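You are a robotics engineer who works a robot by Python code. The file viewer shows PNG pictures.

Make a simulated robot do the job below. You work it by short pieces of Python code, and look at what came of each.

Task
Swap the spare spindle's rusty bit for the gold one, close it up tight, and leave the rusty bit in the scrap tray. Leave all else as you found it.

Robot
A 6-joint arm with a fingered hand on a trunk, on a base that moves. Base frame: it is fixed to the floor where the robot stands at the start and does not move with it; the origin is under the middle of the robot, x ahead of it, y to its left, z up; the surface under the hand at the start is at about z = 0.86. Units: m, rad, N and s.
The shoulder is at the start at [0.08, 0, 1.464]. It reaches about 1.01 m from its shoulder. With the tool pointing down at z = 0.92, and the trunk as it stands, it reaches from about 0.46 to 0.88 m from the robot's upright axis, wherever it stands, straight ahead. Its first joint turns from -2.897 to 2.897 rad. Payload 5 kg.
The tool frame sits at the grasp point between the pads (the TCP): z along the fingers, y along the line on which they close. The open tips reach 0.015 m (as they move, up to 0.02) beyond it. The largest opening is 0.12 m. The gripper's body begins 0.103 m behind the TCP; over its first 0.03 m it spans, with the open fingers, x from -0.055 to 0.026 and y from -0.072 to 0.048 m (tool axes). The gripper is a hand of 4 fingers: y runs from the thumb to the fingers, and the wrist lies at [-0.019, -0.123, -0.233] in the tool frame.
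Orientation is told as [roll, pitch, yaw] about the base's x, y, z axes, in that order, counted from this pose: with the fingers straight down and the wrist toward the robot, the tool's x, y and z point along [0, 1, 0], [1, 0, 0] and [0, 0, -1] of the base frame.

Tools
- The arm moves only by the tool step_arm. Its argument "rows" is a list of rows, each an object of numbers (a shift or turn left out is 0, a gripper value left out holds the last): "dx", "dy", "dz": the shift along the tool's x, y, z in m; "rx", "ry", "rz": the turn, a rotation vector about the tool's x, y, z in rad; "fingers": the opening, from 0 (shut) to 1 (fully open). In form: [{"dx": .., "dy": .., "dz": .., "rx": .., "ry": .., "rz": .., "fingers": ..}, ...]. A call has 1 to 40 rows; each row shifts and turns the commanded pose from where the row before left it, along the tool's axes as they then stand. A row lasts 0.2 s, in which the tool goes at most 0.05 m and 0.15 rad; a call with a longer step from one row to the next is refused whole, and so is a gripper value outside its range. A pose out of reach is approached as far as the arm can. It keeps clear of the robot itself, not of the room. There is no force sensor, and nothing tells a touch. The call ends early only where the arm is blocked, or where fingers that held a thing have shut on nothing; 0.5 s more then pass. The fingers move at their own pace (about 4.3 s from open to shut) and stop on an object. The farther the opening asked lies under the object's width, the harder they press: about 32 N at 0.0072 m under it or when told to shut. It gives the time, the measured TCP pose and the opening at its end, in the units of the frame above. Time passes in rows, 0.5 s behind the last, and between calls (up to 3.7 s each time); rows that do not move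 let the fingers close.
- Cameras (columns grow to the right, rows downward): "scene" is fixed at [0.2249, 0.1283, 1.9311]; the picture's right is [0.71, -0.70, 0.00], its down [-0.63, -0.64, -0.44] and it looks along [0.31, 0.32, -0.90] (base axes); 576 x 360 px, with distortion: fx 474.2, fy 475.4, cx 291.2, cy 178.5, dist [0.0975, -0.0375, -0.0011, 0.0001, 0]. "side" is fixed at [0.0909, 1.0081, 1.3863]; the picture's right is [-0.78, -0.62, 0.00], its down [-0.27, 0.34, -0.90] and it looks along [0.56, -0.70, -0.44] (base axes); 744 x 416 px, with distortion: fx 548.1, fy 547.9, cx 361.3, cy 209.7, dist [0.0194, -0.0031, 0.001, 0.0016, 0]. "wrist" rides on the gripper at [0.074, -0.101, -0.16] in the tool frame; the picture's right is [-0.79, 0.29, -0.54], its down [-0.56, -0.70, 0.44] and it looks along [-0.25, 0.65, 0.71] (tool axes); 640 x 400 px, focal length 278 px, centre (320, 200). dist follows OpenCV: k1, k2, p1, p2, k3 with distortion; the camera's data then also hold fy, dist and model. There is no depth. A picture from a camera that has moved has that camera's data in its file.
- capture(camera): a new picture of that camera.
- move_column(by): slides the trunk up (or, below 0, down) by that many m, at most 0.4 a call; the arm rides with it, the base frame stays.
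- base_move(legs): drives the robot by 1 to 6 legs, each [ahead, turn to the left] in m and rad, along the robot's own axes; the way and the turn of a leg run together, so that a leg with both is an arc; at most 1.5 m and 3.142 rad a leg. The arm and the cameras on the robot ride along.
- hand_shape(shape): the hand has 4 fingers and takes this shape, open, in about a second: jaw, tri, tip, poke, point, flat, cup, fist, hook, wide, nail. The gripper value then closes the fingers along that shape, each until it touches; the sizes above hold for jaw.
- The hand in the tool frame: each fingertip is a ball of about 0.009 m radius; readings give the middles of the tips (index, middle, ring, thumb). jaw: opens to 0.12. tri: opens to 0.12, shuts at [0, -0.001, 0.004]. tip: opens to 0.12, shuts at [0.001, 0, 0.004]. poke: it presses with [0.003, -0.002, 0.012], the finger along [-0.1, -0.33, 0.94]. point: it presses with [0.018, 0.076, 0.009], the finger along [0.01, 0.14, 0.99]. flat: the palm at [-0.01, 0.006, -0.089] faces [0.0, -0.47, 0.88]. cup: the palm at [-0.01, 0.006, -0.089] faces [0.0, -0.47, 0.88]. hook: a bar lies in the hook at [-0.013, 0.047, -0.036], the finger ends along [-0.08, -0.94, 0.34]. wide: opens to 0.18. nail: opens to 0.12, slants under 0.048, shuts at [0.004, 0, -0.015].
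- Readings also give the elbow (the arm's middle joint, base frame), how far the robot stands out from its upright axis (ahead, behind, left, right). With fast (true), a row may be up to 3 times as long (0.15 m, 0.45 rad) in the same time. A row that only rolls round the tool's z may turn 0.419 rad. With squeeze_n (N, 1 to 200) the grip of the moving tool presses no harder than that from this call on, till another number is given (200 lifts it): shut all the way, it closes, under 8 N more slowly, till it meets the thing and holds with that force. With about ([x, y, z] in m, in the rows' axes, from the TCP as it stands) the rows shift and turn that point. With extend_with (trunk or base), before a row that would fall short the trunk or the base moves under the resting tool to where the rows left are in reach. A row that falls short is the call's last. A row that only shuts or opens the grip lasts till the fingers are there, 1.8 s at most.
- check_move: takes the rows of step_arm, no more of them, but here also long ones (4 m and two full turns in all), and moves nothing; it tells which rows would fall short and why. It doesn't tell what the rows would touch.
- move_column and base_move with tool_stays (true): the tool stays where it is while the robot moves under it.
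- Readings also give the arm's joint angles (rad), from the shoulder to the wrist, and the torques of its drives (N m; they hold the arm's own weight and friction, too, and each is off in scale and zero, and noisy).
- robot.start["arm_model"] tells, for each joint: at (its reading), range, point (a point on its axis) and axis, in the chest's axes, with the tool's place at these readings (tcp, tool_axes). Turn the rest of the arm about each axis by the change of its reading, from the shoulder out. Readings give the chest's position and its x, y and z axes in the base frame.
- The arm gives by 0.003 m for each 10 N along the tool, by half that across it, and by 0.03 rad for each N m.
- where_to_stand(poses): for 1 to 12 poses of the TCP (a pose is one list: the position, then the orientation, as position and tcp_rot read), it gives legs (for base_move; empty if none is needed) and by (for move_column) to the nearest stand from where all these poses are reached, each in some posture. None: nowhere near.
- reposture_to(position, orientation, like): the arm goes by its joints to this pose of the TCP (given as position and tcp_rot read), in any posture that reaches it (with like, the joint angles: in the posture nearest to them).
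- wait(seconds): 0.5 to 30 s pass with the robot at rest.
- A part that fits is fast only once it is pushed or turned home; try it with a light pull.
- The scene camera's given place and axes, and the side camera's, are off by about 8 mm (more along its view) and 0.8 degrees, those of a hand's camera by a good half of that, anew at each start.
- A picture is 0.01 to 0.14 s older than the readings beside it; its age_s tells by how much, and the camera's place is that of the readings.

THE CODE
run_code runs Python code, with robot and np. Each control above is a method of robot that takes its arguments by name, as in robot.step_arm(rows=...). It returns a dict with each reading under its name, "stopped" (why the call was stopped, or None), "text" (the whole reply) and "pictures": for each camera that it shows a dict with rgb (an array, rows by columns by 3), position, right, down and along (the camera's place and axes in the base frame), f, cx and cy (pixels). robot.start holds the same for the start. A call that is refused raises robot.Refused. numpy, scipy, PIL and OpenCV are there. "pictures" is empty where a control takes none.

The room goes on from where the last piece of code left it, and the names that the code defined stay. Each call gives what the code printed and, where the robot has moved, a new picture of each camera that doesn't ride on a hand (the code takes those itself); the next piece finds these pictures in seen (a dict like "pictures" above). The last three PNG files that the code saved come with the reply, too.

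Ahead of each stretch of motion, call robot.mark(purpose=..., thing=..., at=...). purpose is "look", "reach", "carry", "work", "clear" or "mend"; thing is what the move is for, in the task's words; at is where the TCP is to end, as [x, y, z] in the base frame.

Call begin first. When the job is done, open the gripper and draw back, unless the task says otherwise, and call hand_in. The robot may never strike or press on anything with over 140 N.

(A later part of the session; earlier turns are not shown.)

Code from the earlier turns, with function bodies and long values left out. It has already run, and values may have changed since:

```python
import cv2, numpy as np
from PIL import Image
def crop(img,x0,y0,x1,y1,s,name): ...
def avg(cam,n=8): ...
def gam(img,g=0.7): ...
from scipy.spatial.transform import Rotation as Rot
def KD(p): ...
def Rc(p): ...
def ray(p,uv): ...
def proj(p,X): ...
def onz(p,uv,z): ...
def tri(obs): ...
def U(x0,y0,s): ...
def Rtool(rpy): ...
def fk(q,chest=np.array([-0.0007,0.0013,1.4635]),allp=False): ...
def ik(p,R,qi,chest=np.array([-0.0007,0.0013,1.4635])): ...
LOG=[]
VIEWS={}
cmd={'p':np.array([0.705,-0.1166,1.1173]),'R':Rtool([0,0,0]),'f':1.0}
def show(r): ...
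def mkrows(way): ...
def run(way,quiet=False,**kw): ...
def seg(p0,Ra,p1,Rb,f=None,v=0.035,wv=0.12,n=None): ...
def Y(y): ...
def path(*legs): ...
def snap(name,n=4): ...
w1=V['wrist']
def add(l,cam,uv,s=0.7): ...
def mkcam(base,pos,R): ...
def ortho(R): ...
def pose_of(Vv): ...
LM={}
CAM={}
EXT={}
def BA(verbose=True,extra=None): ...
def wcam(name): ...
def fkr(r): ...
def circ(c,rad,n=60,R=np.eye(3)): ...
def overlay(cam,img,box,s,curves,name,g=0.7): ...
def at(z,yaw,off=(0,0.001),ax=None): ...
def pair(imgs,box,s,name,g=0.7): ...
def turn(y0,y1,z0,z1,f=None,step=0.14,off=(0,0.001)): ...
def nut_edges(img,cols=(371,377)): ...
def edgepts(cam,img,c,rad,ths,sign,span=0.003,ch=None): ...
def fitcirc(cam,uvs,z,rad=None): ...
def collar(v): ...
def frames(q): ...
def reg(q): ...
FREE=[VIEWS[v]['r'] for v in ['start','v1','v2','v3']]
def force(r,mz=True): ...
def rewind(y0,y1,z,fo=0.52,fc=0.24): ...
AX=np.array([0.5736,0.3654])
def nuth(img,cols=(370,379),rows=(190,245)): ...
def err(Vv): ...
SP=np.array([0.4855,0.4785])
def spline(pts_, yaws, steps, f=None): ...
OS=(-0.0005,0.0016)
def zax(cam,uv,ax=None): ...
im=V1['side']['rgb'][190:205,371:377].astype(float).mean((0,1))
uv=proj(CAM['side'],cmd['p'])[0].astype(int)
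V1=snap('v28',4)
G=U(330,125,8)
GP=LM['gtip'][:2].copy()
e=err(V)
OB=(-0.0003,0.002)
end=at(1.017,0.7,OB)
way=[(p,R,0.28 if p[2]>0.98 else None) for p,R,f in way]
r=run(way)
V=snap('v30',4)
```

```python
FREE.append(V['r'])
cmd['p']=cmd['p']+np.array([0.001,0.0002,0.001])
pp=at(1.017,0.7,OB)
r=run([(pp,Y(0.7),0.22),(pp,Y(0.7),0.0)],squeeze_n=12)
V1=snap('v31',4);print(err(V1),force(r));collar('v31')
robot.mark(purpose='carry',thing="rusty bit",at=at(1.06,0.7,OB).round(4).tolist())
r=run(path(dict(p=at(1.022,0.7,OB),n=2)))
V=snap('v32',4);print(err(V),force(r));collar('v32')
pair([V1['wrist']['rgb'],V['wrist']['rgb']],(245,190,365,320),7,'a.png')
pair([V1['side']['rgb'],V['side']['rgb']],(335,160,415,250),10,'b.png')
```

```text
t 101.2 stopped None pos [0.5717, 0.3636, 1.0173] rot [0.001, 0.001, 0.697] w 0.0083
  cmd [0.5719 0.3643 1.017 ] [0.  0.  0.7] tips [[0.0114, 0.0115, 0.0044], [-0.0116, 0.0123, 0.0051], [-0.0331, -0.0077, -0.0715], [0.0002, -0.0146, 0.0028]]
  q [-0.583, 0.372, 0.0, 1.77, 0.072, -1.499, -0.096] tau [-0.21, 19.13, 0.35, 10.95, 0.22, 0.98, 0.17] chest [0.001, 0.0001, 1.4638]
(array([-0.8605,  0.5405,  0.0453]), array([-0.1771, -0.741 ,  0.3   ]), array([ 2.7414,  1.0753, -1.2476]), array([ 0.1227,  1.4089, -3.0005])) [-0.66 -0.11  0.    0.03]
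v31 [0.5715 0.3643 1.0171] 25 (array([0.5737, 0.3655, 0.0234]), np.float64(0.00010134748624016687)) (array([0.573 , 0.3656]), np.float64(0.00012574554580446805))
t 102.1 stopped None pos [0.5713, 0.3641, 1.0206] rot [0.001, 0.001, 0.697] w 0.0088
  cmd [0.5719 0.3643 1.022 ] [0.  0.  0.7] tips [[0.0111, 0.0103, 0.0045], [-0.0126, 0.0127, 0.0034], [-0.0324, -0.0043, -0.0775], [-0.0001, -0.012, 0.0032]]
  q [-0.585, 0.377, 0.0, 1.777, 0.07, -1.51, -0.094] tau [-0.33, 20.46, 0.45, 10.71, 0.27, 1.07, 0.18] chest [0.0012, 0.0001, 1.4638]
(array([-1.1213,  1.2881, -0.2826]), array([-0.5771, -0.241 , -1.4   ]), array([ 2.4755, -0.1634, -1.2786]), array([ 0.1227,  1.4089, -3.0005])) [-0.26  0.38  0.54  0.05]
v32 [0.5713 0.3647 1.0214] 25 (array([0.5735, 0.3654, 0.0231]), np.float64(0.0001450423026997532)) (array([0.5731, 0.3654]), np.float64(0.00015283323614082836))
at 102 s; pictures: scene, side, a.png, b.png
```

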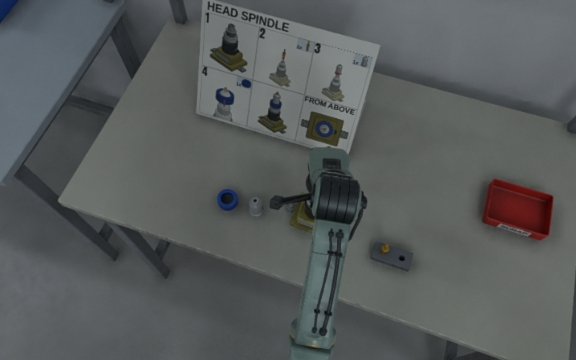

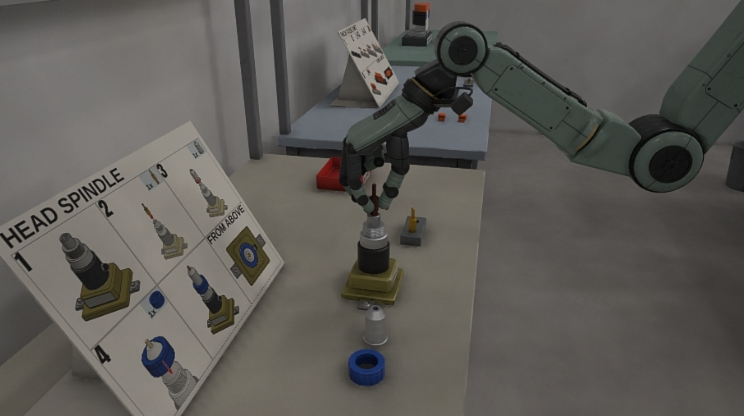

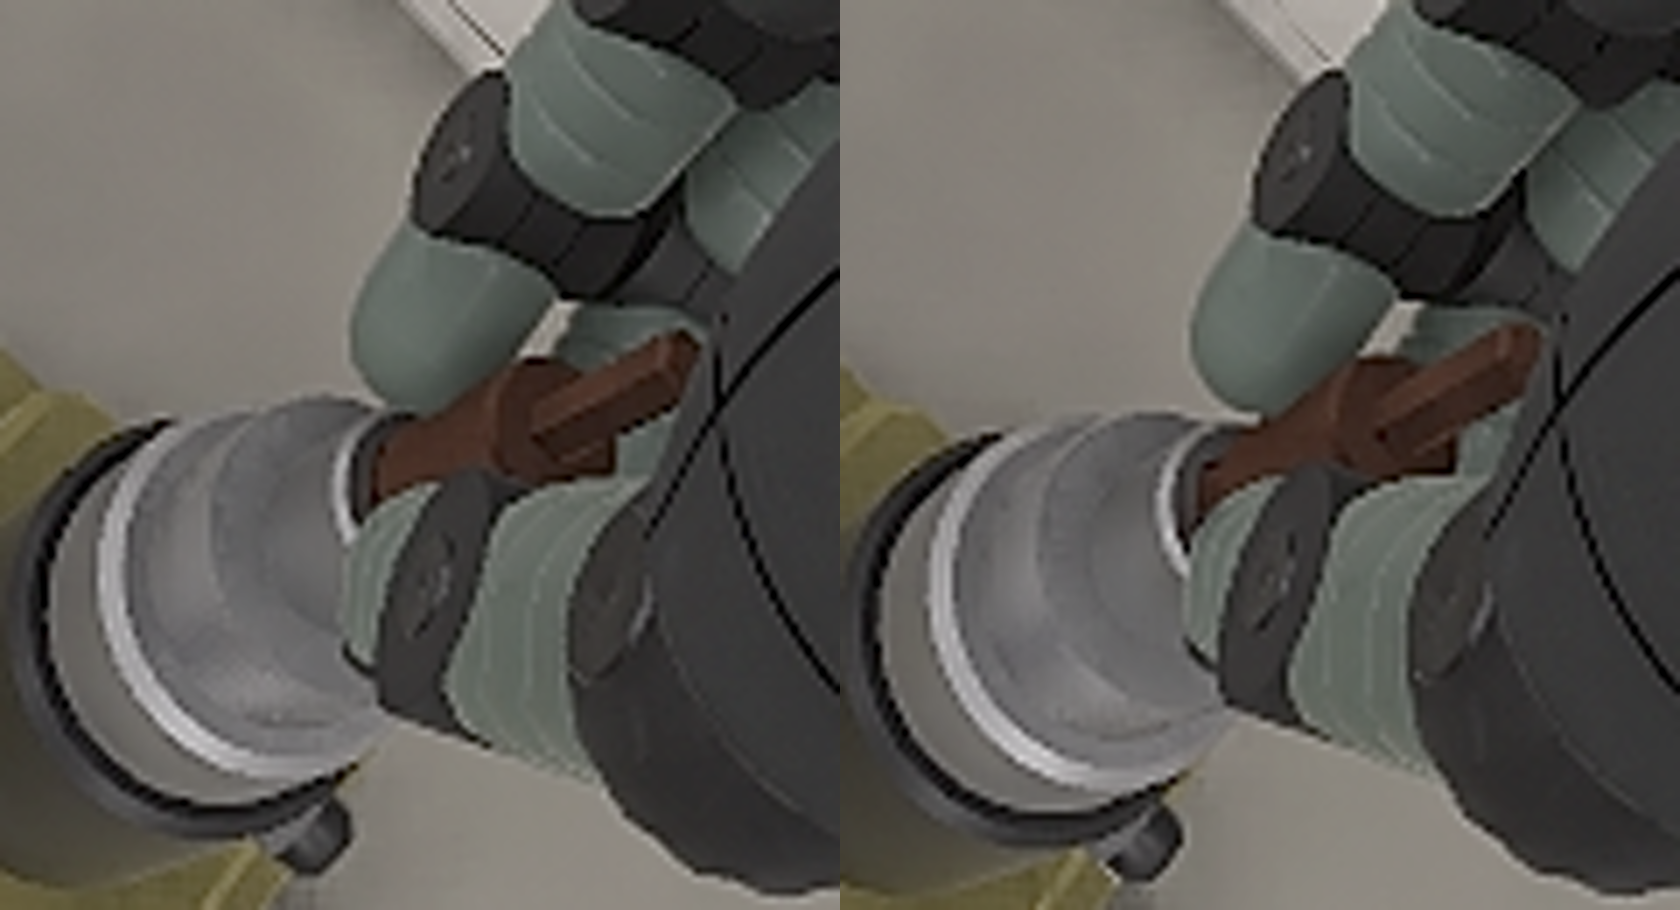

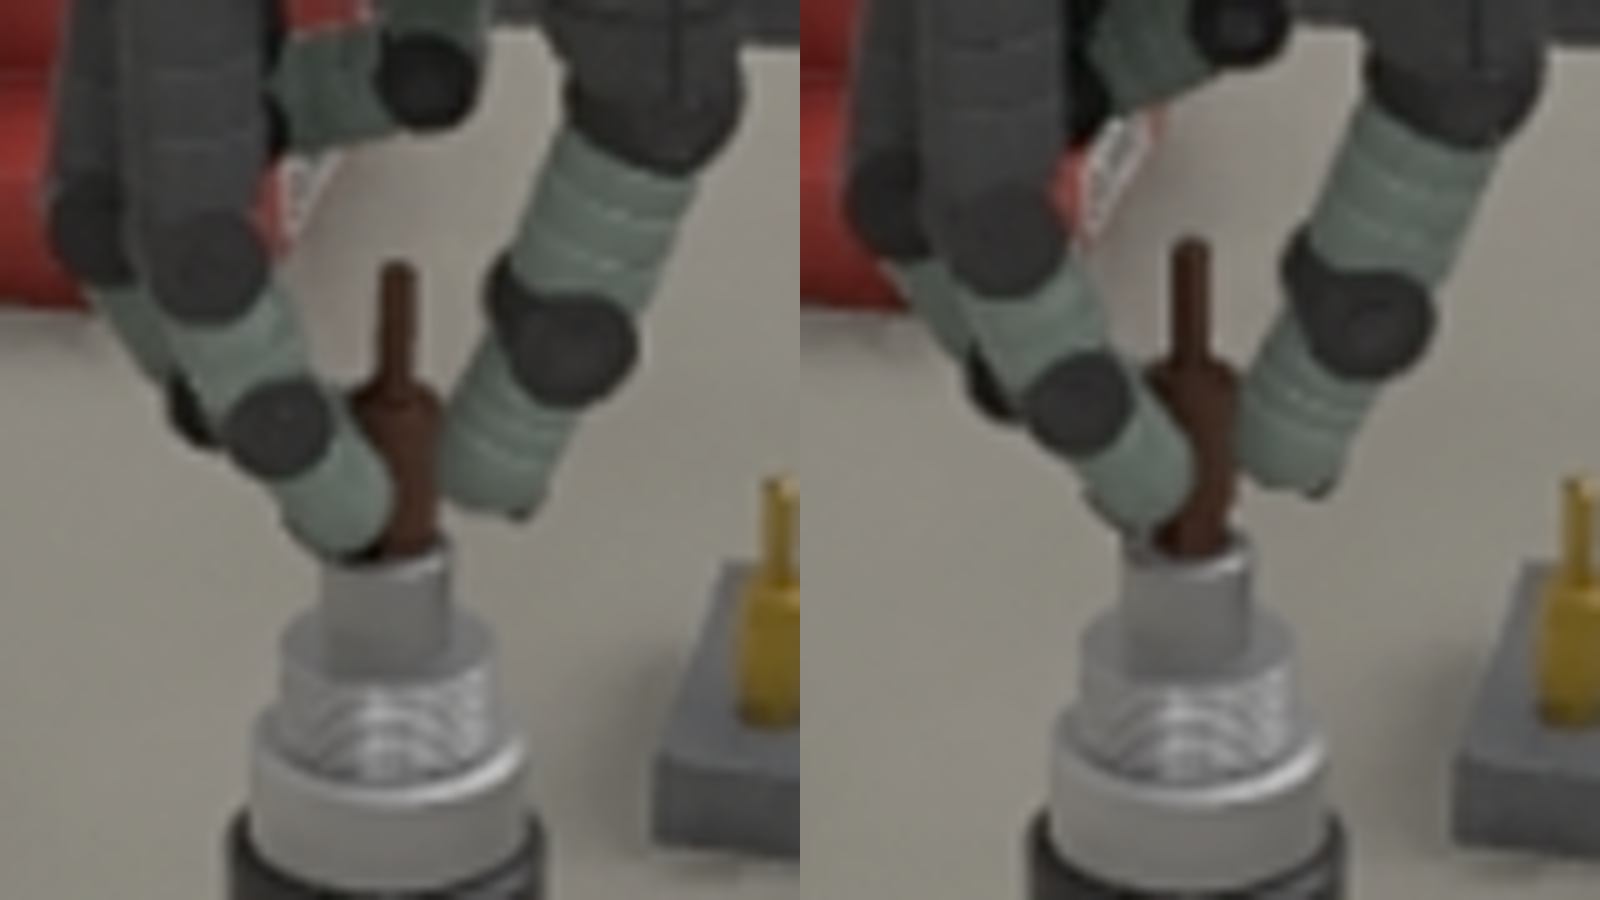

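```python
r=run(path(dict(p=at(1.058,0.7,OB),v=0.0075)))
V=snap('v33',6);print(err(V),force(r));collar('v33')
crop(gam(V['wrist']['rgb']),230,200,360,330,8,'a.png')
crop(gam(V['side']['rgb']),335,145,415,250,10,'b.png')
```

```text
t 103.4 stopped None pos [0.5706, 0.3654, 1.0572] rot [0.001, 0.001, 0.697] w 0.0074
  cmd [0.5719 0.3643 1.058 ] [0.  0.  0.7] tips [[0.0111, 0.0103, 0.0045], [-0.0107, 0.0123, 0.0049], [-0.0324, -0.0043, -0.0775], [-0.0001, -0.012, 0.0032]]
  q [-0.583, 0.419, 0.0, 1.826, 0.07, -1.602, -0.089] tau [-0.08, 20.86, 0.26, 10.24, 0.04, 1.06, 0.21] chest [0.001, 0.0001, 1.4639]
(array([-0.7955, -0.0054, -1.2396]), array([-1.2771,  1.059 , -0.8   ]), array([ 1.1898,  0.3326, -2.0616]), array([ 0.1227,  1.4089, -3.0005])) [-0.03 -0.02  0.58 -0.02]
v33 [0.5712 0.3647 1.0573] 25 (array([0.5732, 0.3654, 0.0231]), np.float64(0.00013401925145893904)) (array([0.5728, 0.3654]), np.float64(0.00013947735850796577))
at 103 s; pictures: scene, side, a.png, b.png
```

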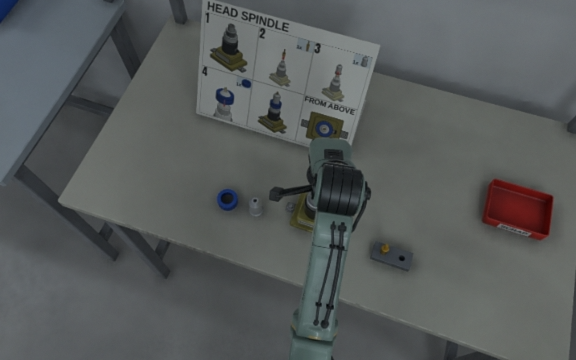

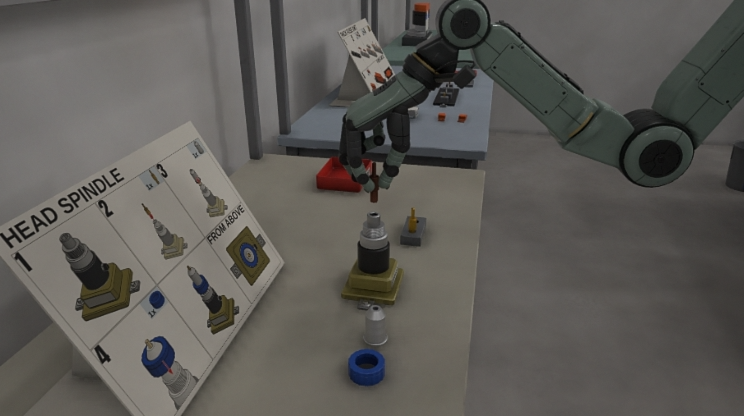

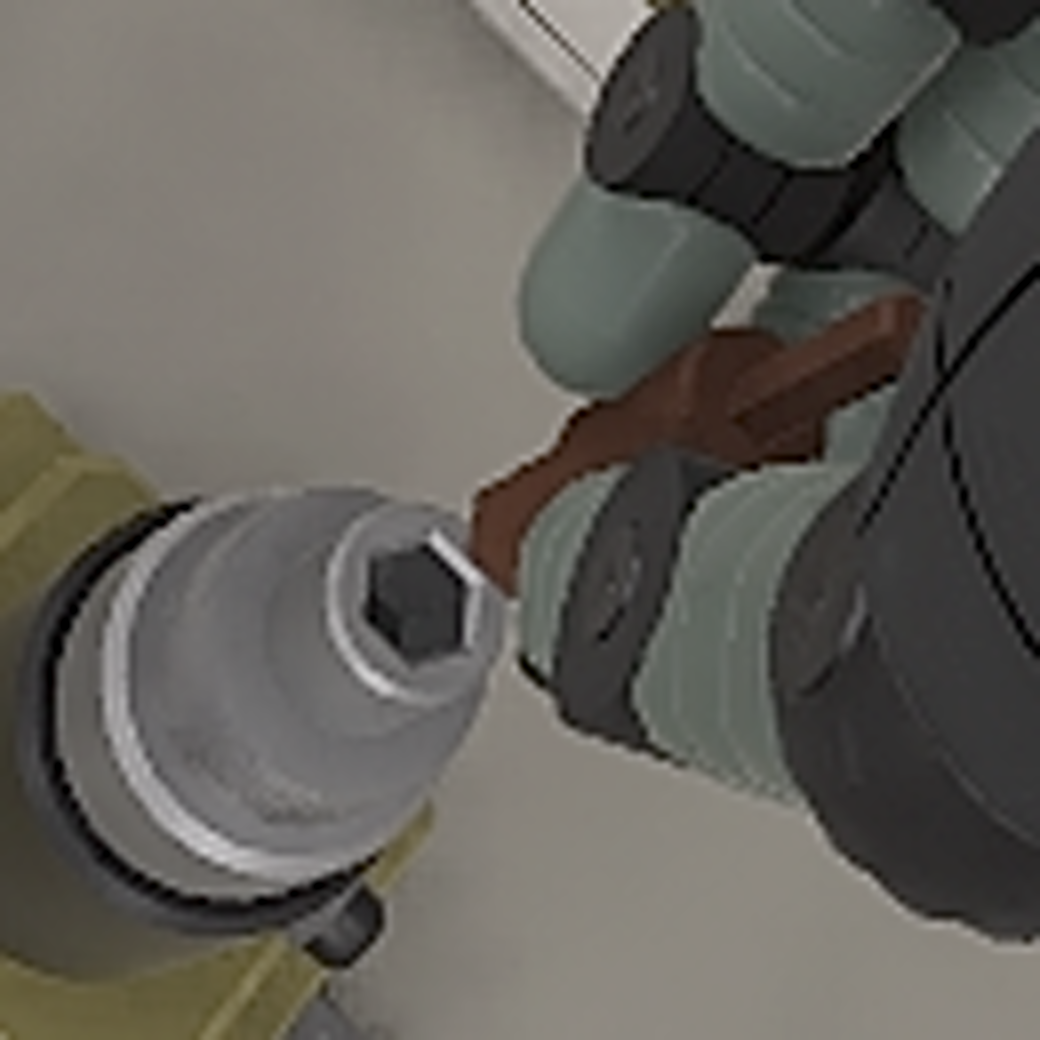

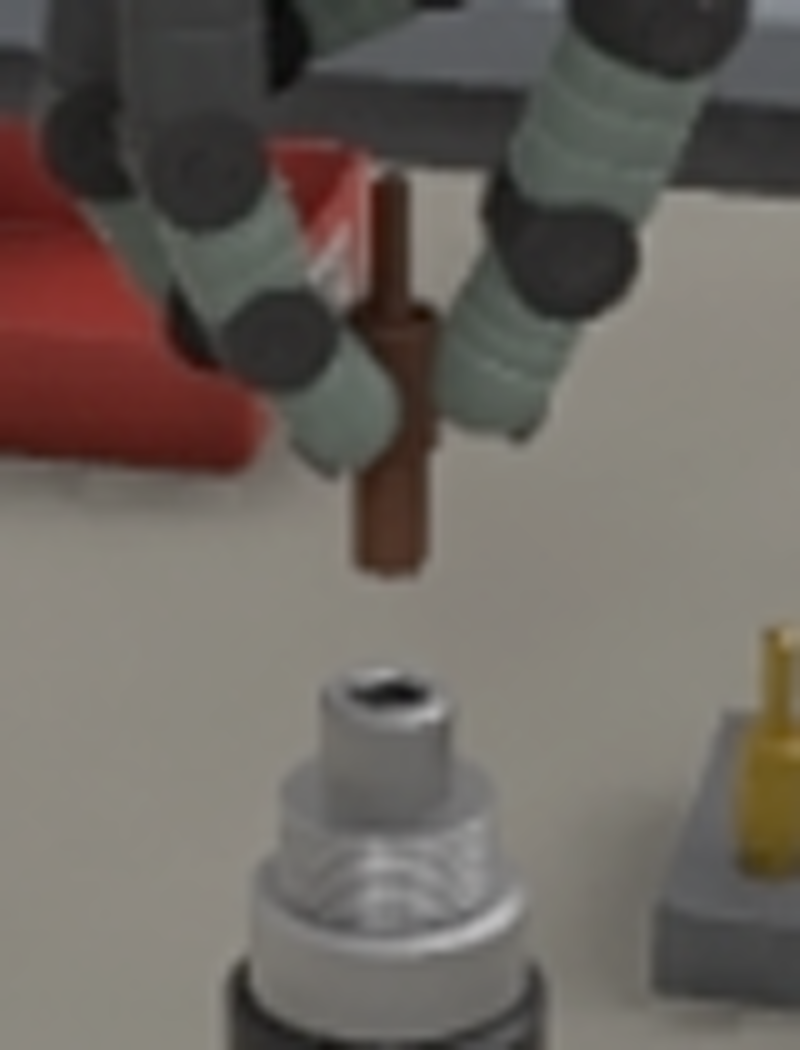

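```python
def rect(cam,img,c,half,n=600,g=0.7):
    xs=np.linspace(-half,half,n);X,Yy=np.meshgrid(xs,-xs)
    Pw=np.c_[c[0]+X.ravel(),c[1]+Yy.ravel(),np.full(n*n,c[2])];uv=proj(cam,Pw).reshape(n,n,2).astype(np.float32)
    return cv2.remap(gam(img,g),uv[...,0],uv[...,1],cv2.INTER_CUBIC)
cm=wcam('v33');im33=avg('wrist',10)['rgb']
a_=rect(cm,im33,[*AX,0.998],0.015)
b_=rect(wcam('v1'),w1['rgb'],LM['rtip'],0.0075,g=0.5)
c_=rect(wcam('v19'),VIEWS['v19']['wrist']['rgb'],[*AX,1.0468],0.0075,g=0.5)
Image.fromarray(np.hstack([a_,b_,c_])).save('a.png')
def stretch(img,box,s,lo=1,hi=99):
    x0,y0,x1,y1=box;c_=img[y0:y1,x0:x1].astype(float);l,h=np.percentile(c_,lo),np.percentile(c_,hi)
    return cv2.resize(np.clip((c_-l)/(h-l)*255,0,255).astype(np.uint8),None,fx=s,fy=s,interpolation=cv2.INTER_CUBIC)
Image.fromarray(stretch(im33,(280,228,355,283),18,1,90)).save('b.png')
Image.fromarray(np.hstack([stretch(w1['rgb'],(250,280,292,312),20),stretch(VIEWS['v30']['wrist']['rgb'],(308,233,350,265),20,1,70)])).save('c.png')
```

```text
at 103 s; pictures: a.png, b.png, c.png
```

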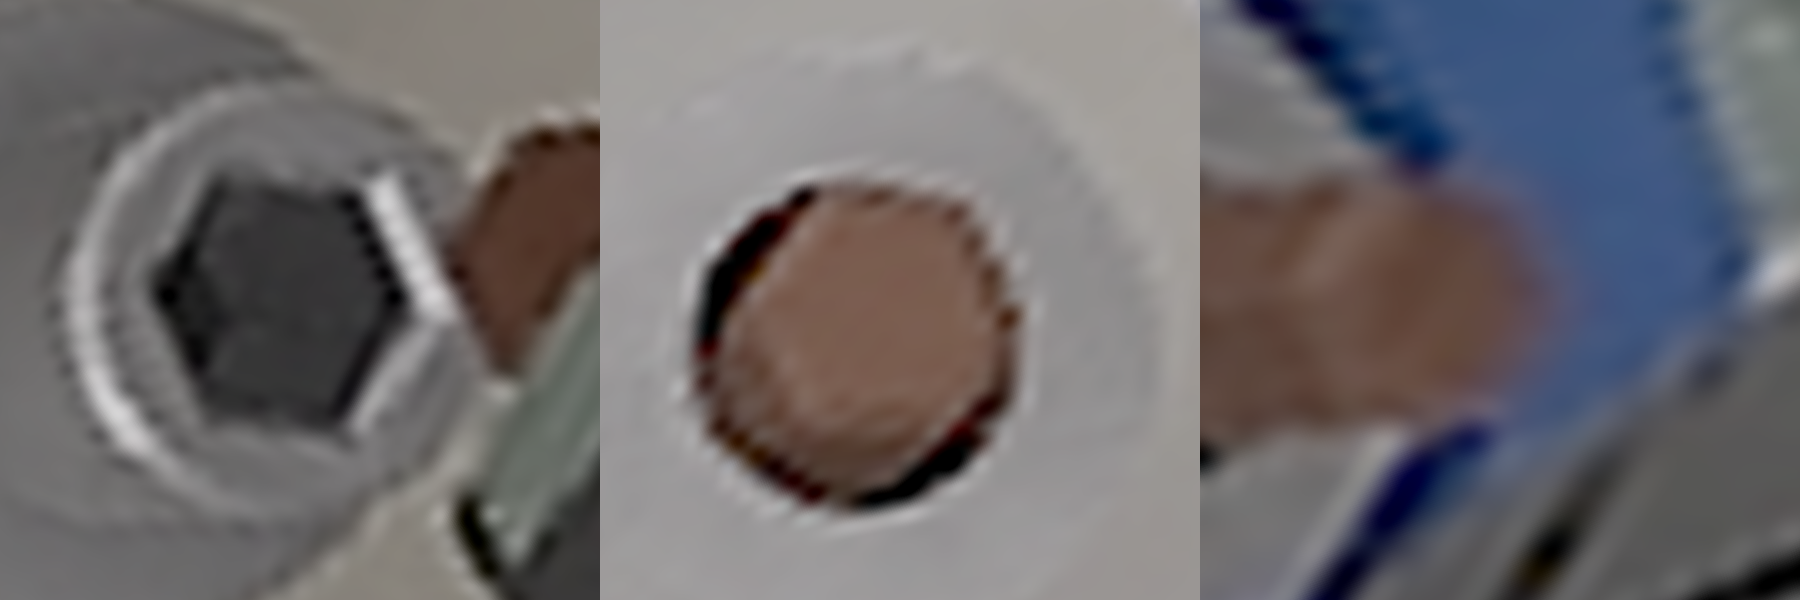

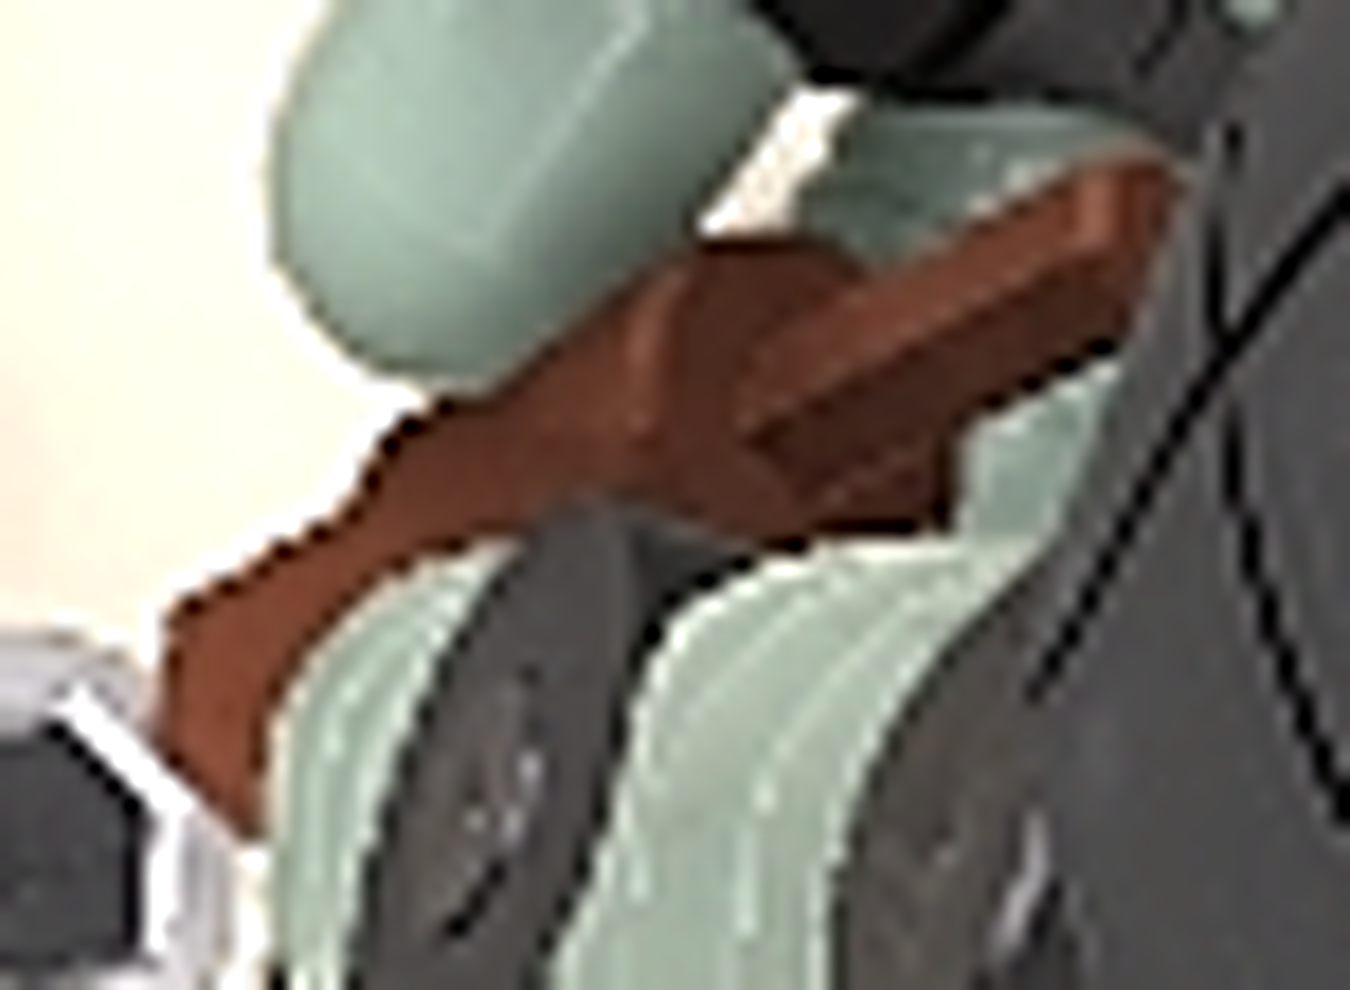

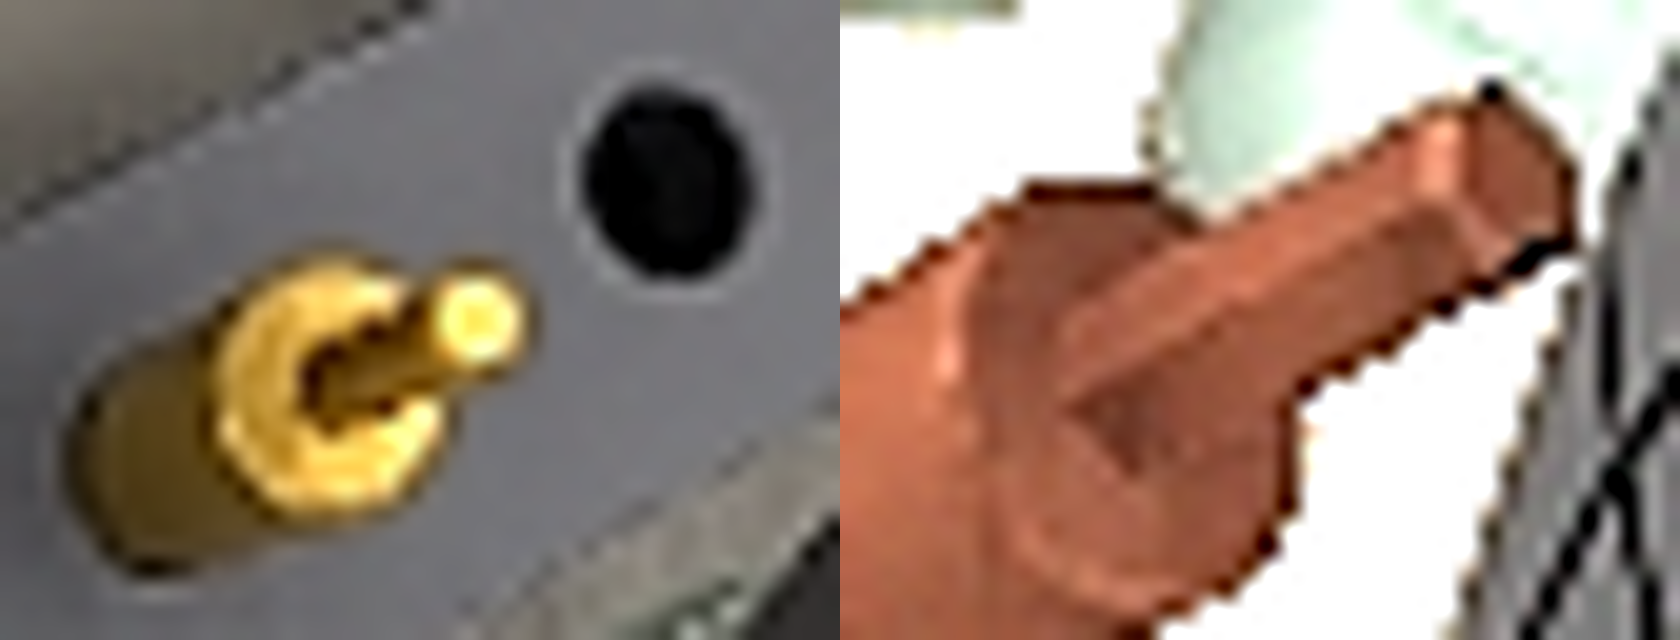

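```python
SOCK=np.radians(-3.4)
TC=np.mean([LM[k] for k in ['t1','t2','t3','t4']],0);nv=np.array([0.9,0.436,0]);nv/=np.linalg.norm(nv);ev=np.array([-nv[1],nv[0],0])
def lean(yaw,ang,pitch=0):
    R=Y(yaw);return Rot.from_rotvec(-R[:,0]*pitch).as_matrix()@Rot.from_rotvec(-R[:,1]*ang).as_matrix()@R
RT=lean(0.55,np.radians(48));print(TC,-RT[:,2])
PT=np.r_[TC[:2],0.8965]+0.004*ev
qq=np.array(r['joint angles'])
for z in [0.8965,0.94,0.96,0.98]:
    q,e=ik(np.r_[PT[:2],z],RT,qq);print(z,q,round(e,4),fk(q,allp=True)[2][[3,5]])
print('cam',PT+RT@EXT['t'],'bit bottom',PT+RT@[0,0.002,0.039])
up=np.r_[PT[:2],0.9665]
def curve(p0,p1,p2,R0_,R1_,n,f=None,r0=0.0,r1=1.0):
    rv=Rot.from_matrix(R1_@R0_.T).as_rotvec();way=[]
    sp=np.minimum(1,np.minimum(np.arange(1,n+1),np.arange(n,0,-1))/3.);us=np.cumsum(sp)/sp.sum()
    for u in us:
        way.append(((1-u)**2*p0+2*u*(1-u)*p1+u*u*p2,Rot.from_rotvec(rv*np.clip((u-r0)/(r1-r0),0,1)).as_matrix()@R0_,f))
    return way
mid=(cmd['p']+up)/2;mid[2]=1.075
way=curve(cmd['p'],mid,up,cmd['R'],RT,16)
print(robot.check_move(rows=mkrows(way))['text'])
print(robot.check_move(rows=mkrows(way+seg(up,RT,PT,RT,v=0.02)))['text'])
```

```text
[0.9176 0.0289 0.8963] [-0.3884  0.6335  0.6691]
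0.8965 [-0.153   0.9299  0.      0.2079 -1.1108 -0.3418  0.2227] 0.0149 [[0.4246 0.0546 1.2512]
 [0.7135 0.0991 1.0735]]
0.94 [-0.1584  0.87    0.      0.4549 -0.7717 -0.475  -0.1467] 0.0 [[0.4111 0.0544 1.2306]
 [0.7274 0.1049 1.1104]]
0.96 [-0.1584  0.8239  0.      0.6091 -0.6473 -0.5572 -0.2895] 0.0 [[0.4001 0.0526 1.2154]
 [0.7274 0.1049 1.1304]]
0.98 [-0.1584  0.8006  0.      0.7146 -0.5769 -0.6245 -0.3743] 0.0 [[0.3943 0.0517 1.2079]
 [0.7274 0.1049 1.1504]]
cam [0.7432 0.1221 0.9507] bit bottom [0.9327 0.0089 0.8704]
every row is in reach
fingertips at the last pose, as now bent (base frame): [[0.921, 0.042, 0.955], [0.93, 0.029, 0.97], [0.892, 0.06, 1.042], [0.904, 0.024, 0.964]]
would fall short: row 19, 20 (row 19: the arm is stretched; short by 0.009 m and 0.0 rad; the last pose is in reach with the trunk moved by -0.05 m; with extend_with the robot looks for a place from which the rows are in reach)
fingertips at the last pose, as now bent (base frame): [[0.921, 0.042, 0.885], [0.93, 0.029, 0.9], [0.892, 0.06, 0.972], [0.904, 0.023, 0.894]]
at 103 s; pictures: scene, side
```

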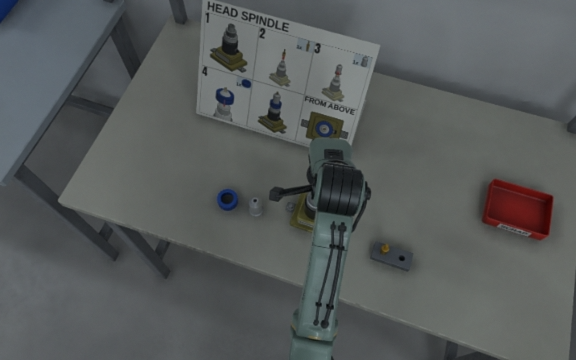

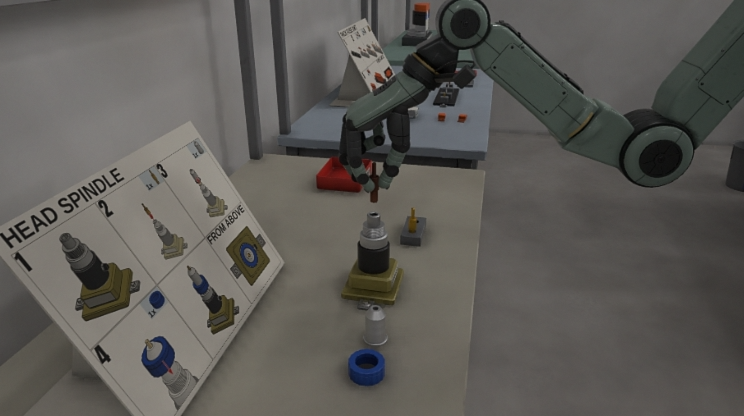

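```python
FREE.append(V['r'])
PT[2]=0.895;up=np.r_[PT[:2],0.955]
mid=(cmd['p']+up)/2+0.15*(up-cmd['p']);mid[2]=1.075
robot.mark(purpose='carry',thing="rusty bit",at=PT.round(4).tolist())
r=run(curve(cmd['p'],mid,up,cmd['R'],RT,17))
V=snap('v34',4);print(err(V),force(r),r['trunk travel left (down, up)'])
p_,R_=pose_of(V);dz=np.array([0,0,-0.06])
drop=np.array([p_+R_@np.array([0,0.002,z])+dz for z in np.linspace(-0.03,0.039,10)])
overlay(wcam('v34'),V['wrist']['rgb'],(120,120,440,400),3,[np.array([LM[k] for k in ['t1','t2','t3']]),drop],'a.png')
overlay(CAM['side'],V['side']['rgb'],(300,100,420,200),8,[drop],'b.png')
```

```text
t 107.3 stopped None pos [0.9141, 0.0308, 0.953] rot [-0.837, 0.007, 0.544] w 0.0067
  cmd [0.9158 0.0325 0.955 ] [-0.8378  0.      0.55  ] tips [[0.0111, 0.0101, 0.0051], [-0.0121, 0.011, 0.0047], [-0.0324, -0.0043, -0.0775], [-0.0001, -0.012, 0.0032]]
  q [-0.161, 0.831, 0.0, 0.576, -0.674, -0.546, -0.257] tau [-0.18, 28.9, 0.6, 11.71, -0.66, 1.15, 0.19] chest [0.0011, -0.0001, 1.4638]
(array([-1.5549, -0.6503, -2.1384]), array([-1.7362, -1.7461, -2.    ]), array([-1.0732,  6.6181, -4.0317]), array([-2.9935,  6.3729, -6.0026])) [ 2.66  0.92 -1.64 -0.44] [-0.744, 0.096]
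at 107 s; pictures: scene, side, a.png, b.png
```

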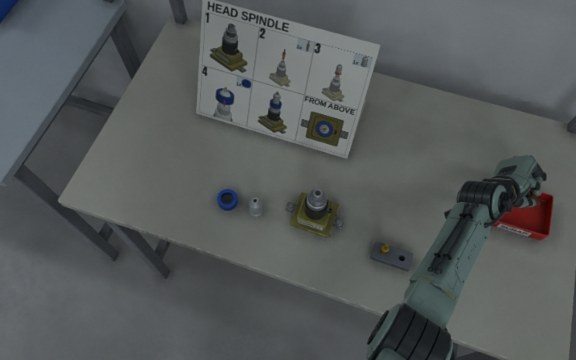

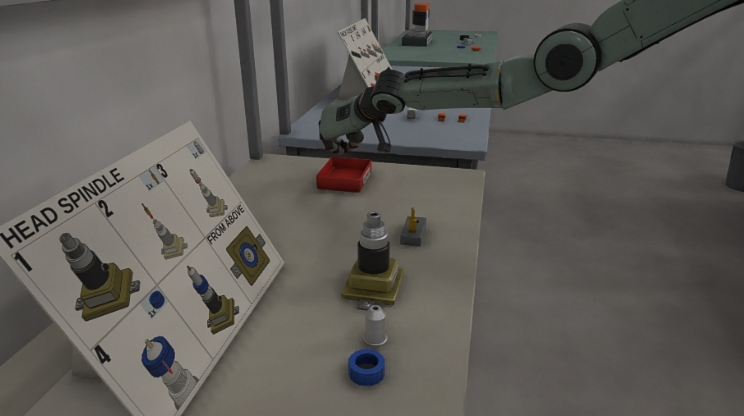

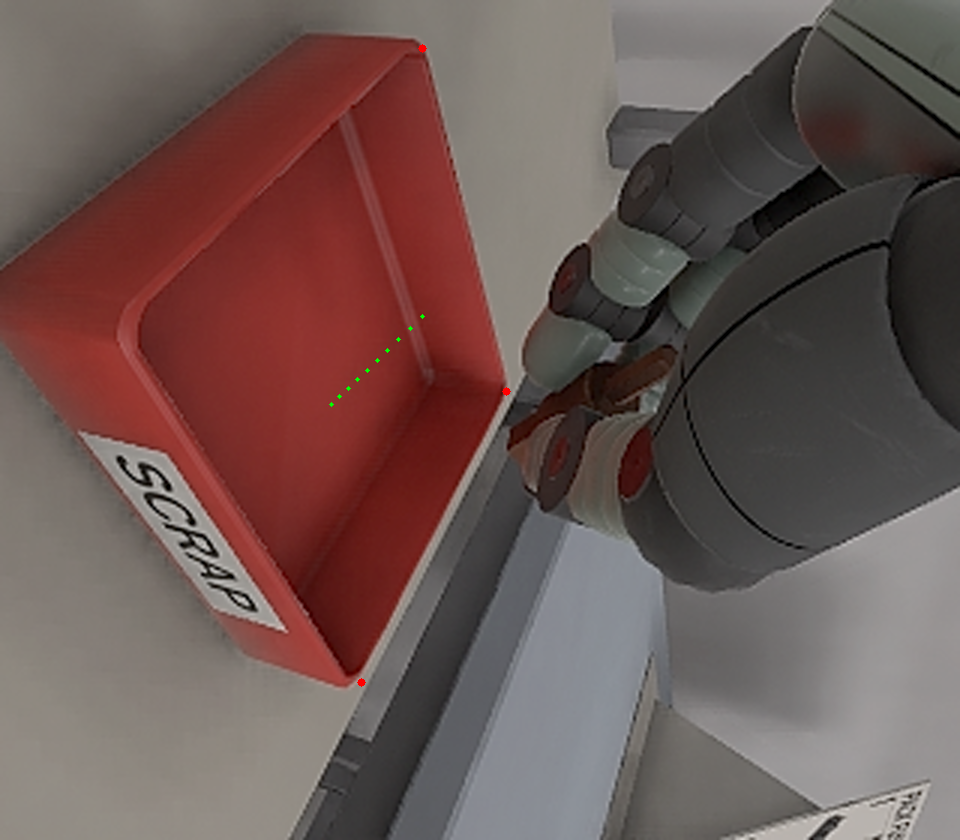

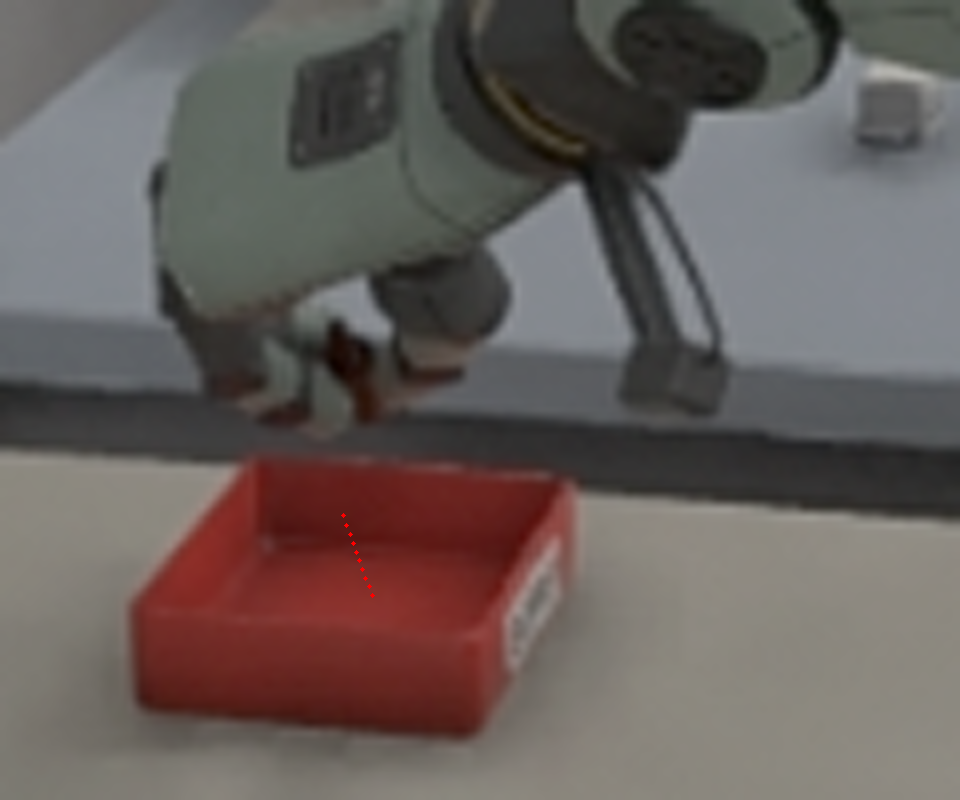

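```python
def column(by):
    r=robot.move_column(by=by);cmd['p']=cmd['p']+[0,0,by];LOG.append((dict(cmd),{k:v for k,v in r.items() if k!='pictures'}));show(r);return r
r=column(-0.058)
V1=snap('v35',2);print(err(V1),force(r))
robot.mark(purpose='clear',thing="rusty bit",at=up.round(4).tolist())
r=run([(cmd['p'],cmd['R'],0.22)])
V=snap('v36',2)
pair([V1['wrist']['rgb'],V['wrist']['rgb']],(170,120,400,400),3,'a.png')
pair([V1['scene']['rgb'],V['scene']['rgb']],(470,150,576,250),7,'b.png')
```

```text
t 108.5 stopped None pos [0.9156, 0.032, 0.8956] rot [-0.836, 0.005, 0.546] w 0.0067
  cmd [0.9158 0.0325 0.897 ] [-0.8378  0.      0.55  ] tips [[0.0111, 0.0101, 0.0051], [-0.0121, 0.011, 0.0047], [-0.0324, -0.0043, -0.0775], [-0.0001, -0.012, 0.0032]]
  q [-0.161, 0.831, 0.0, 0.579, -0.672, -0.548, -0.26] tau [0.53, 28.78, 0.64, 11.48, -0.83, 1.12, 0.24] chest [-0.0012, -0.0001, 1.4055]
(array([-1.1807, -0.6752, -1.0135]), array([-0.2362, -0.5461, -1.4   ]), array([-1.55  ,  6.07  , -3.9688]), array([-1.1043,  5.1837, -4.0044])) [ 3.97  0.16 -2.49 -0.53]
t 110.0 stopped None pos [0.9157, 0.032, 0.8954] rot [-0.836, 0.005, 0.546] w 0.0282
  cmd [0.9158 0.0325 0.897 ] [-0.8378  0.      0.55  ] tips [[0.011, 0.0227, 0.0055], [-0.0118, 0.0235, 0.0055], [-0.0327, -0.0082, -0.066], [-0.0001, -0.0229, 0.0034]]
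  q [-0.161, 0.831, 0.0, 0.579, -0.672, -0.548, -0.26] tau [0.21, 28.39, 0.34, 11.53, -0.66, 0.98, 0.24] chest [-0.001, -0.0, 1.4055]
at 110 s; pictures: scene, side, a.png, b.png
```

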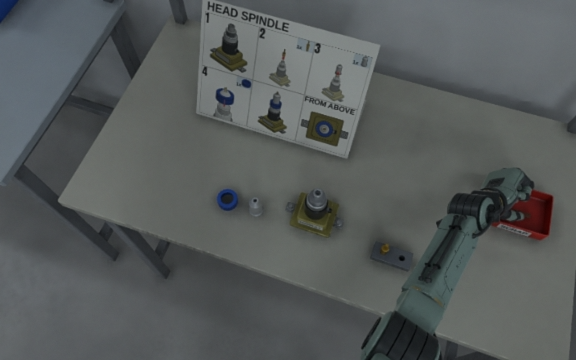

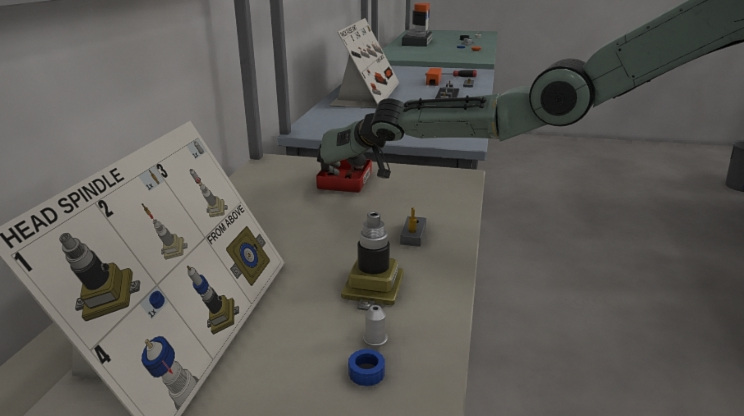

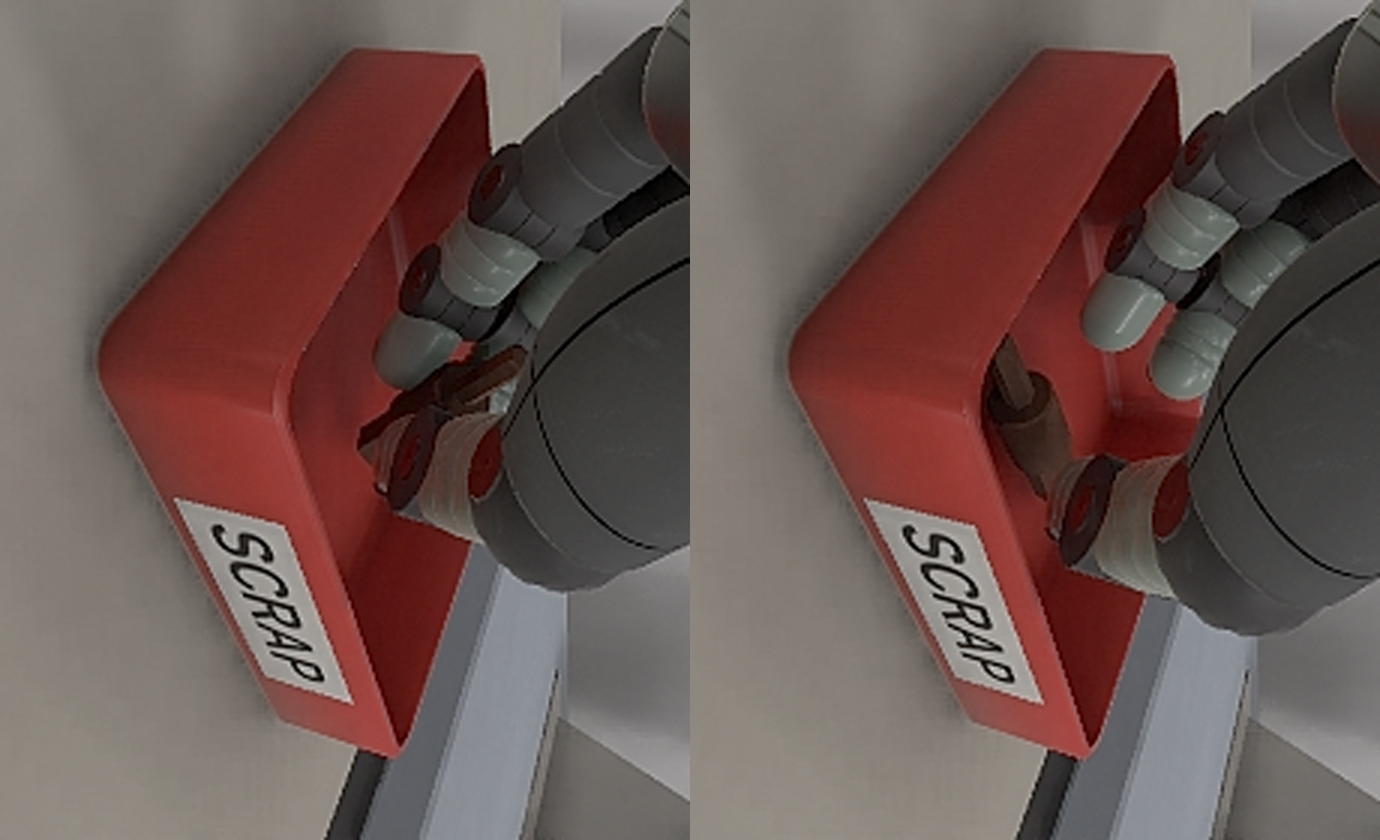

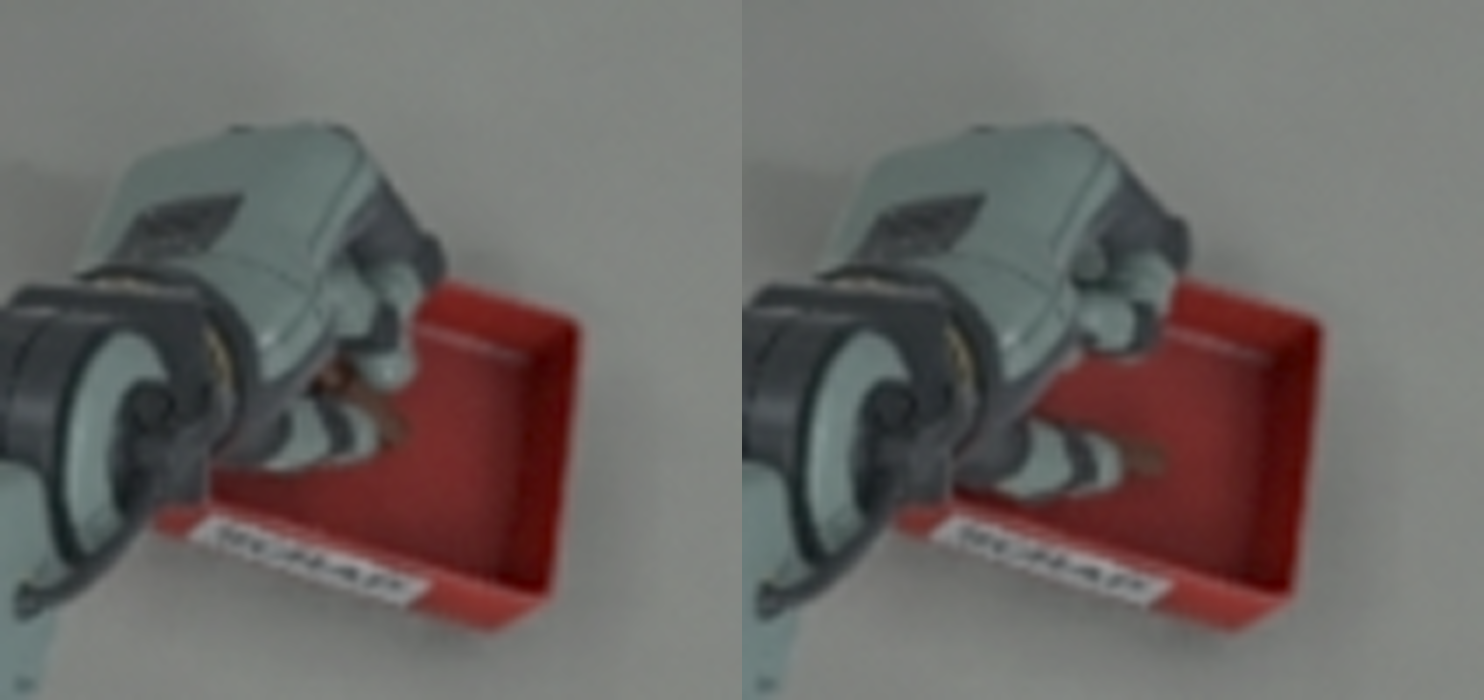

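```python
r=column(0.058)
cmd['p']=cmd['p']+np.array([-0.0008,-0.0005,-0.001]);cmd['R']=Rot.from_rotvec([-0.0,0.003,-0.004]).as_matrix()@cmd['R']
GP=np.array([0.6123,0.1866])
robot.mark(purpose='reach',thing="gold bit",at=at(0.902,0.6,OB,GP).round(4).tolist())
end=at(0.955,0.6,OB,GP);mid=end+0.2*(cmd['p']-end);mid[2]=1.03
r=run(curve(cmd['p'],mid,end,cmd['R'],Y(0.6),14,f=0.28,r1=0.9))
V=snap('v37',8);print(err(V),force(r))
cm=wcam('v37')
overlay(cm,V['wrist']['rgb'],(235,215,345,325),10,[np.array([[*GP,z] for z in [0.881,0.9088,0.931]])],'a.png')
overlay(CAM['side'],V['side']['rgb'],(375,165,455,255),10,[np.array([[*LM['gtip'][:2],z] for z in [0.881,0.9088,0.931]])],'b.png')
crop(gam(V['scene']['rgb']),470,165,570,250,8,'c.png')
```

```text
t 111.3 stopped None pos [0.9146, 0.0316, 0.9524] rot [-0.836, 0.005, 0.546] w 0.0281
  cmd [0.9158 0.0325 0.955 ] [-0.8378  0.      0.55  ] tips [[0.011, 0.0227, 0.0055], [-0.0118, 0.0235, 0.0055], [-0.0329, -0.0078, -0.0648], [-0.0001, -0.0229, 0.0034]]
  q [-0.161, 0.827, 0.0, 0.583, -0.67, -0.548, -0.26] tau [0.27, 28.56, 0.41, 11.49, -0.57, 0.9, 0.22] chest [-0.0002, -0.0006, 1.464]
t 114.6 stopped None pos [0.6091, 0.1837, 0.9552] rot [0.002, 0.0, 0.6] w 0.0335
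  cmd [0.6105 0.1857 0.955 ] [0.  0.  0.6] tips [[0.0111, 0.0255, 0.0053], [-0.0115, 0.0257, 0.0049], [-0.0329, -0.0078, -0.0648], [0.0, -0.0269, 0.0032]]
  q [-0.22, 0.222, 0.0, 1.798, 0.229, -1.415, -0.344] tau [-0.42, 16.27, 0.67, 10.91, 0.46, 1.03, 0.16] chest [-0.0002, -0.0008, 1.464]
(array([-1.082 , -1.7155, -0.0663]), array([-1.3799, -2.0183,  0.2   ]), array([ 1.0563,  1.8695, -0.0922]), array([1.6507, 1.1293, 0.    ])) [ 0.47  0.71 -1.38  0.04]
at 115 s; pictures: scene, side, a.png, b.png, c.png
```

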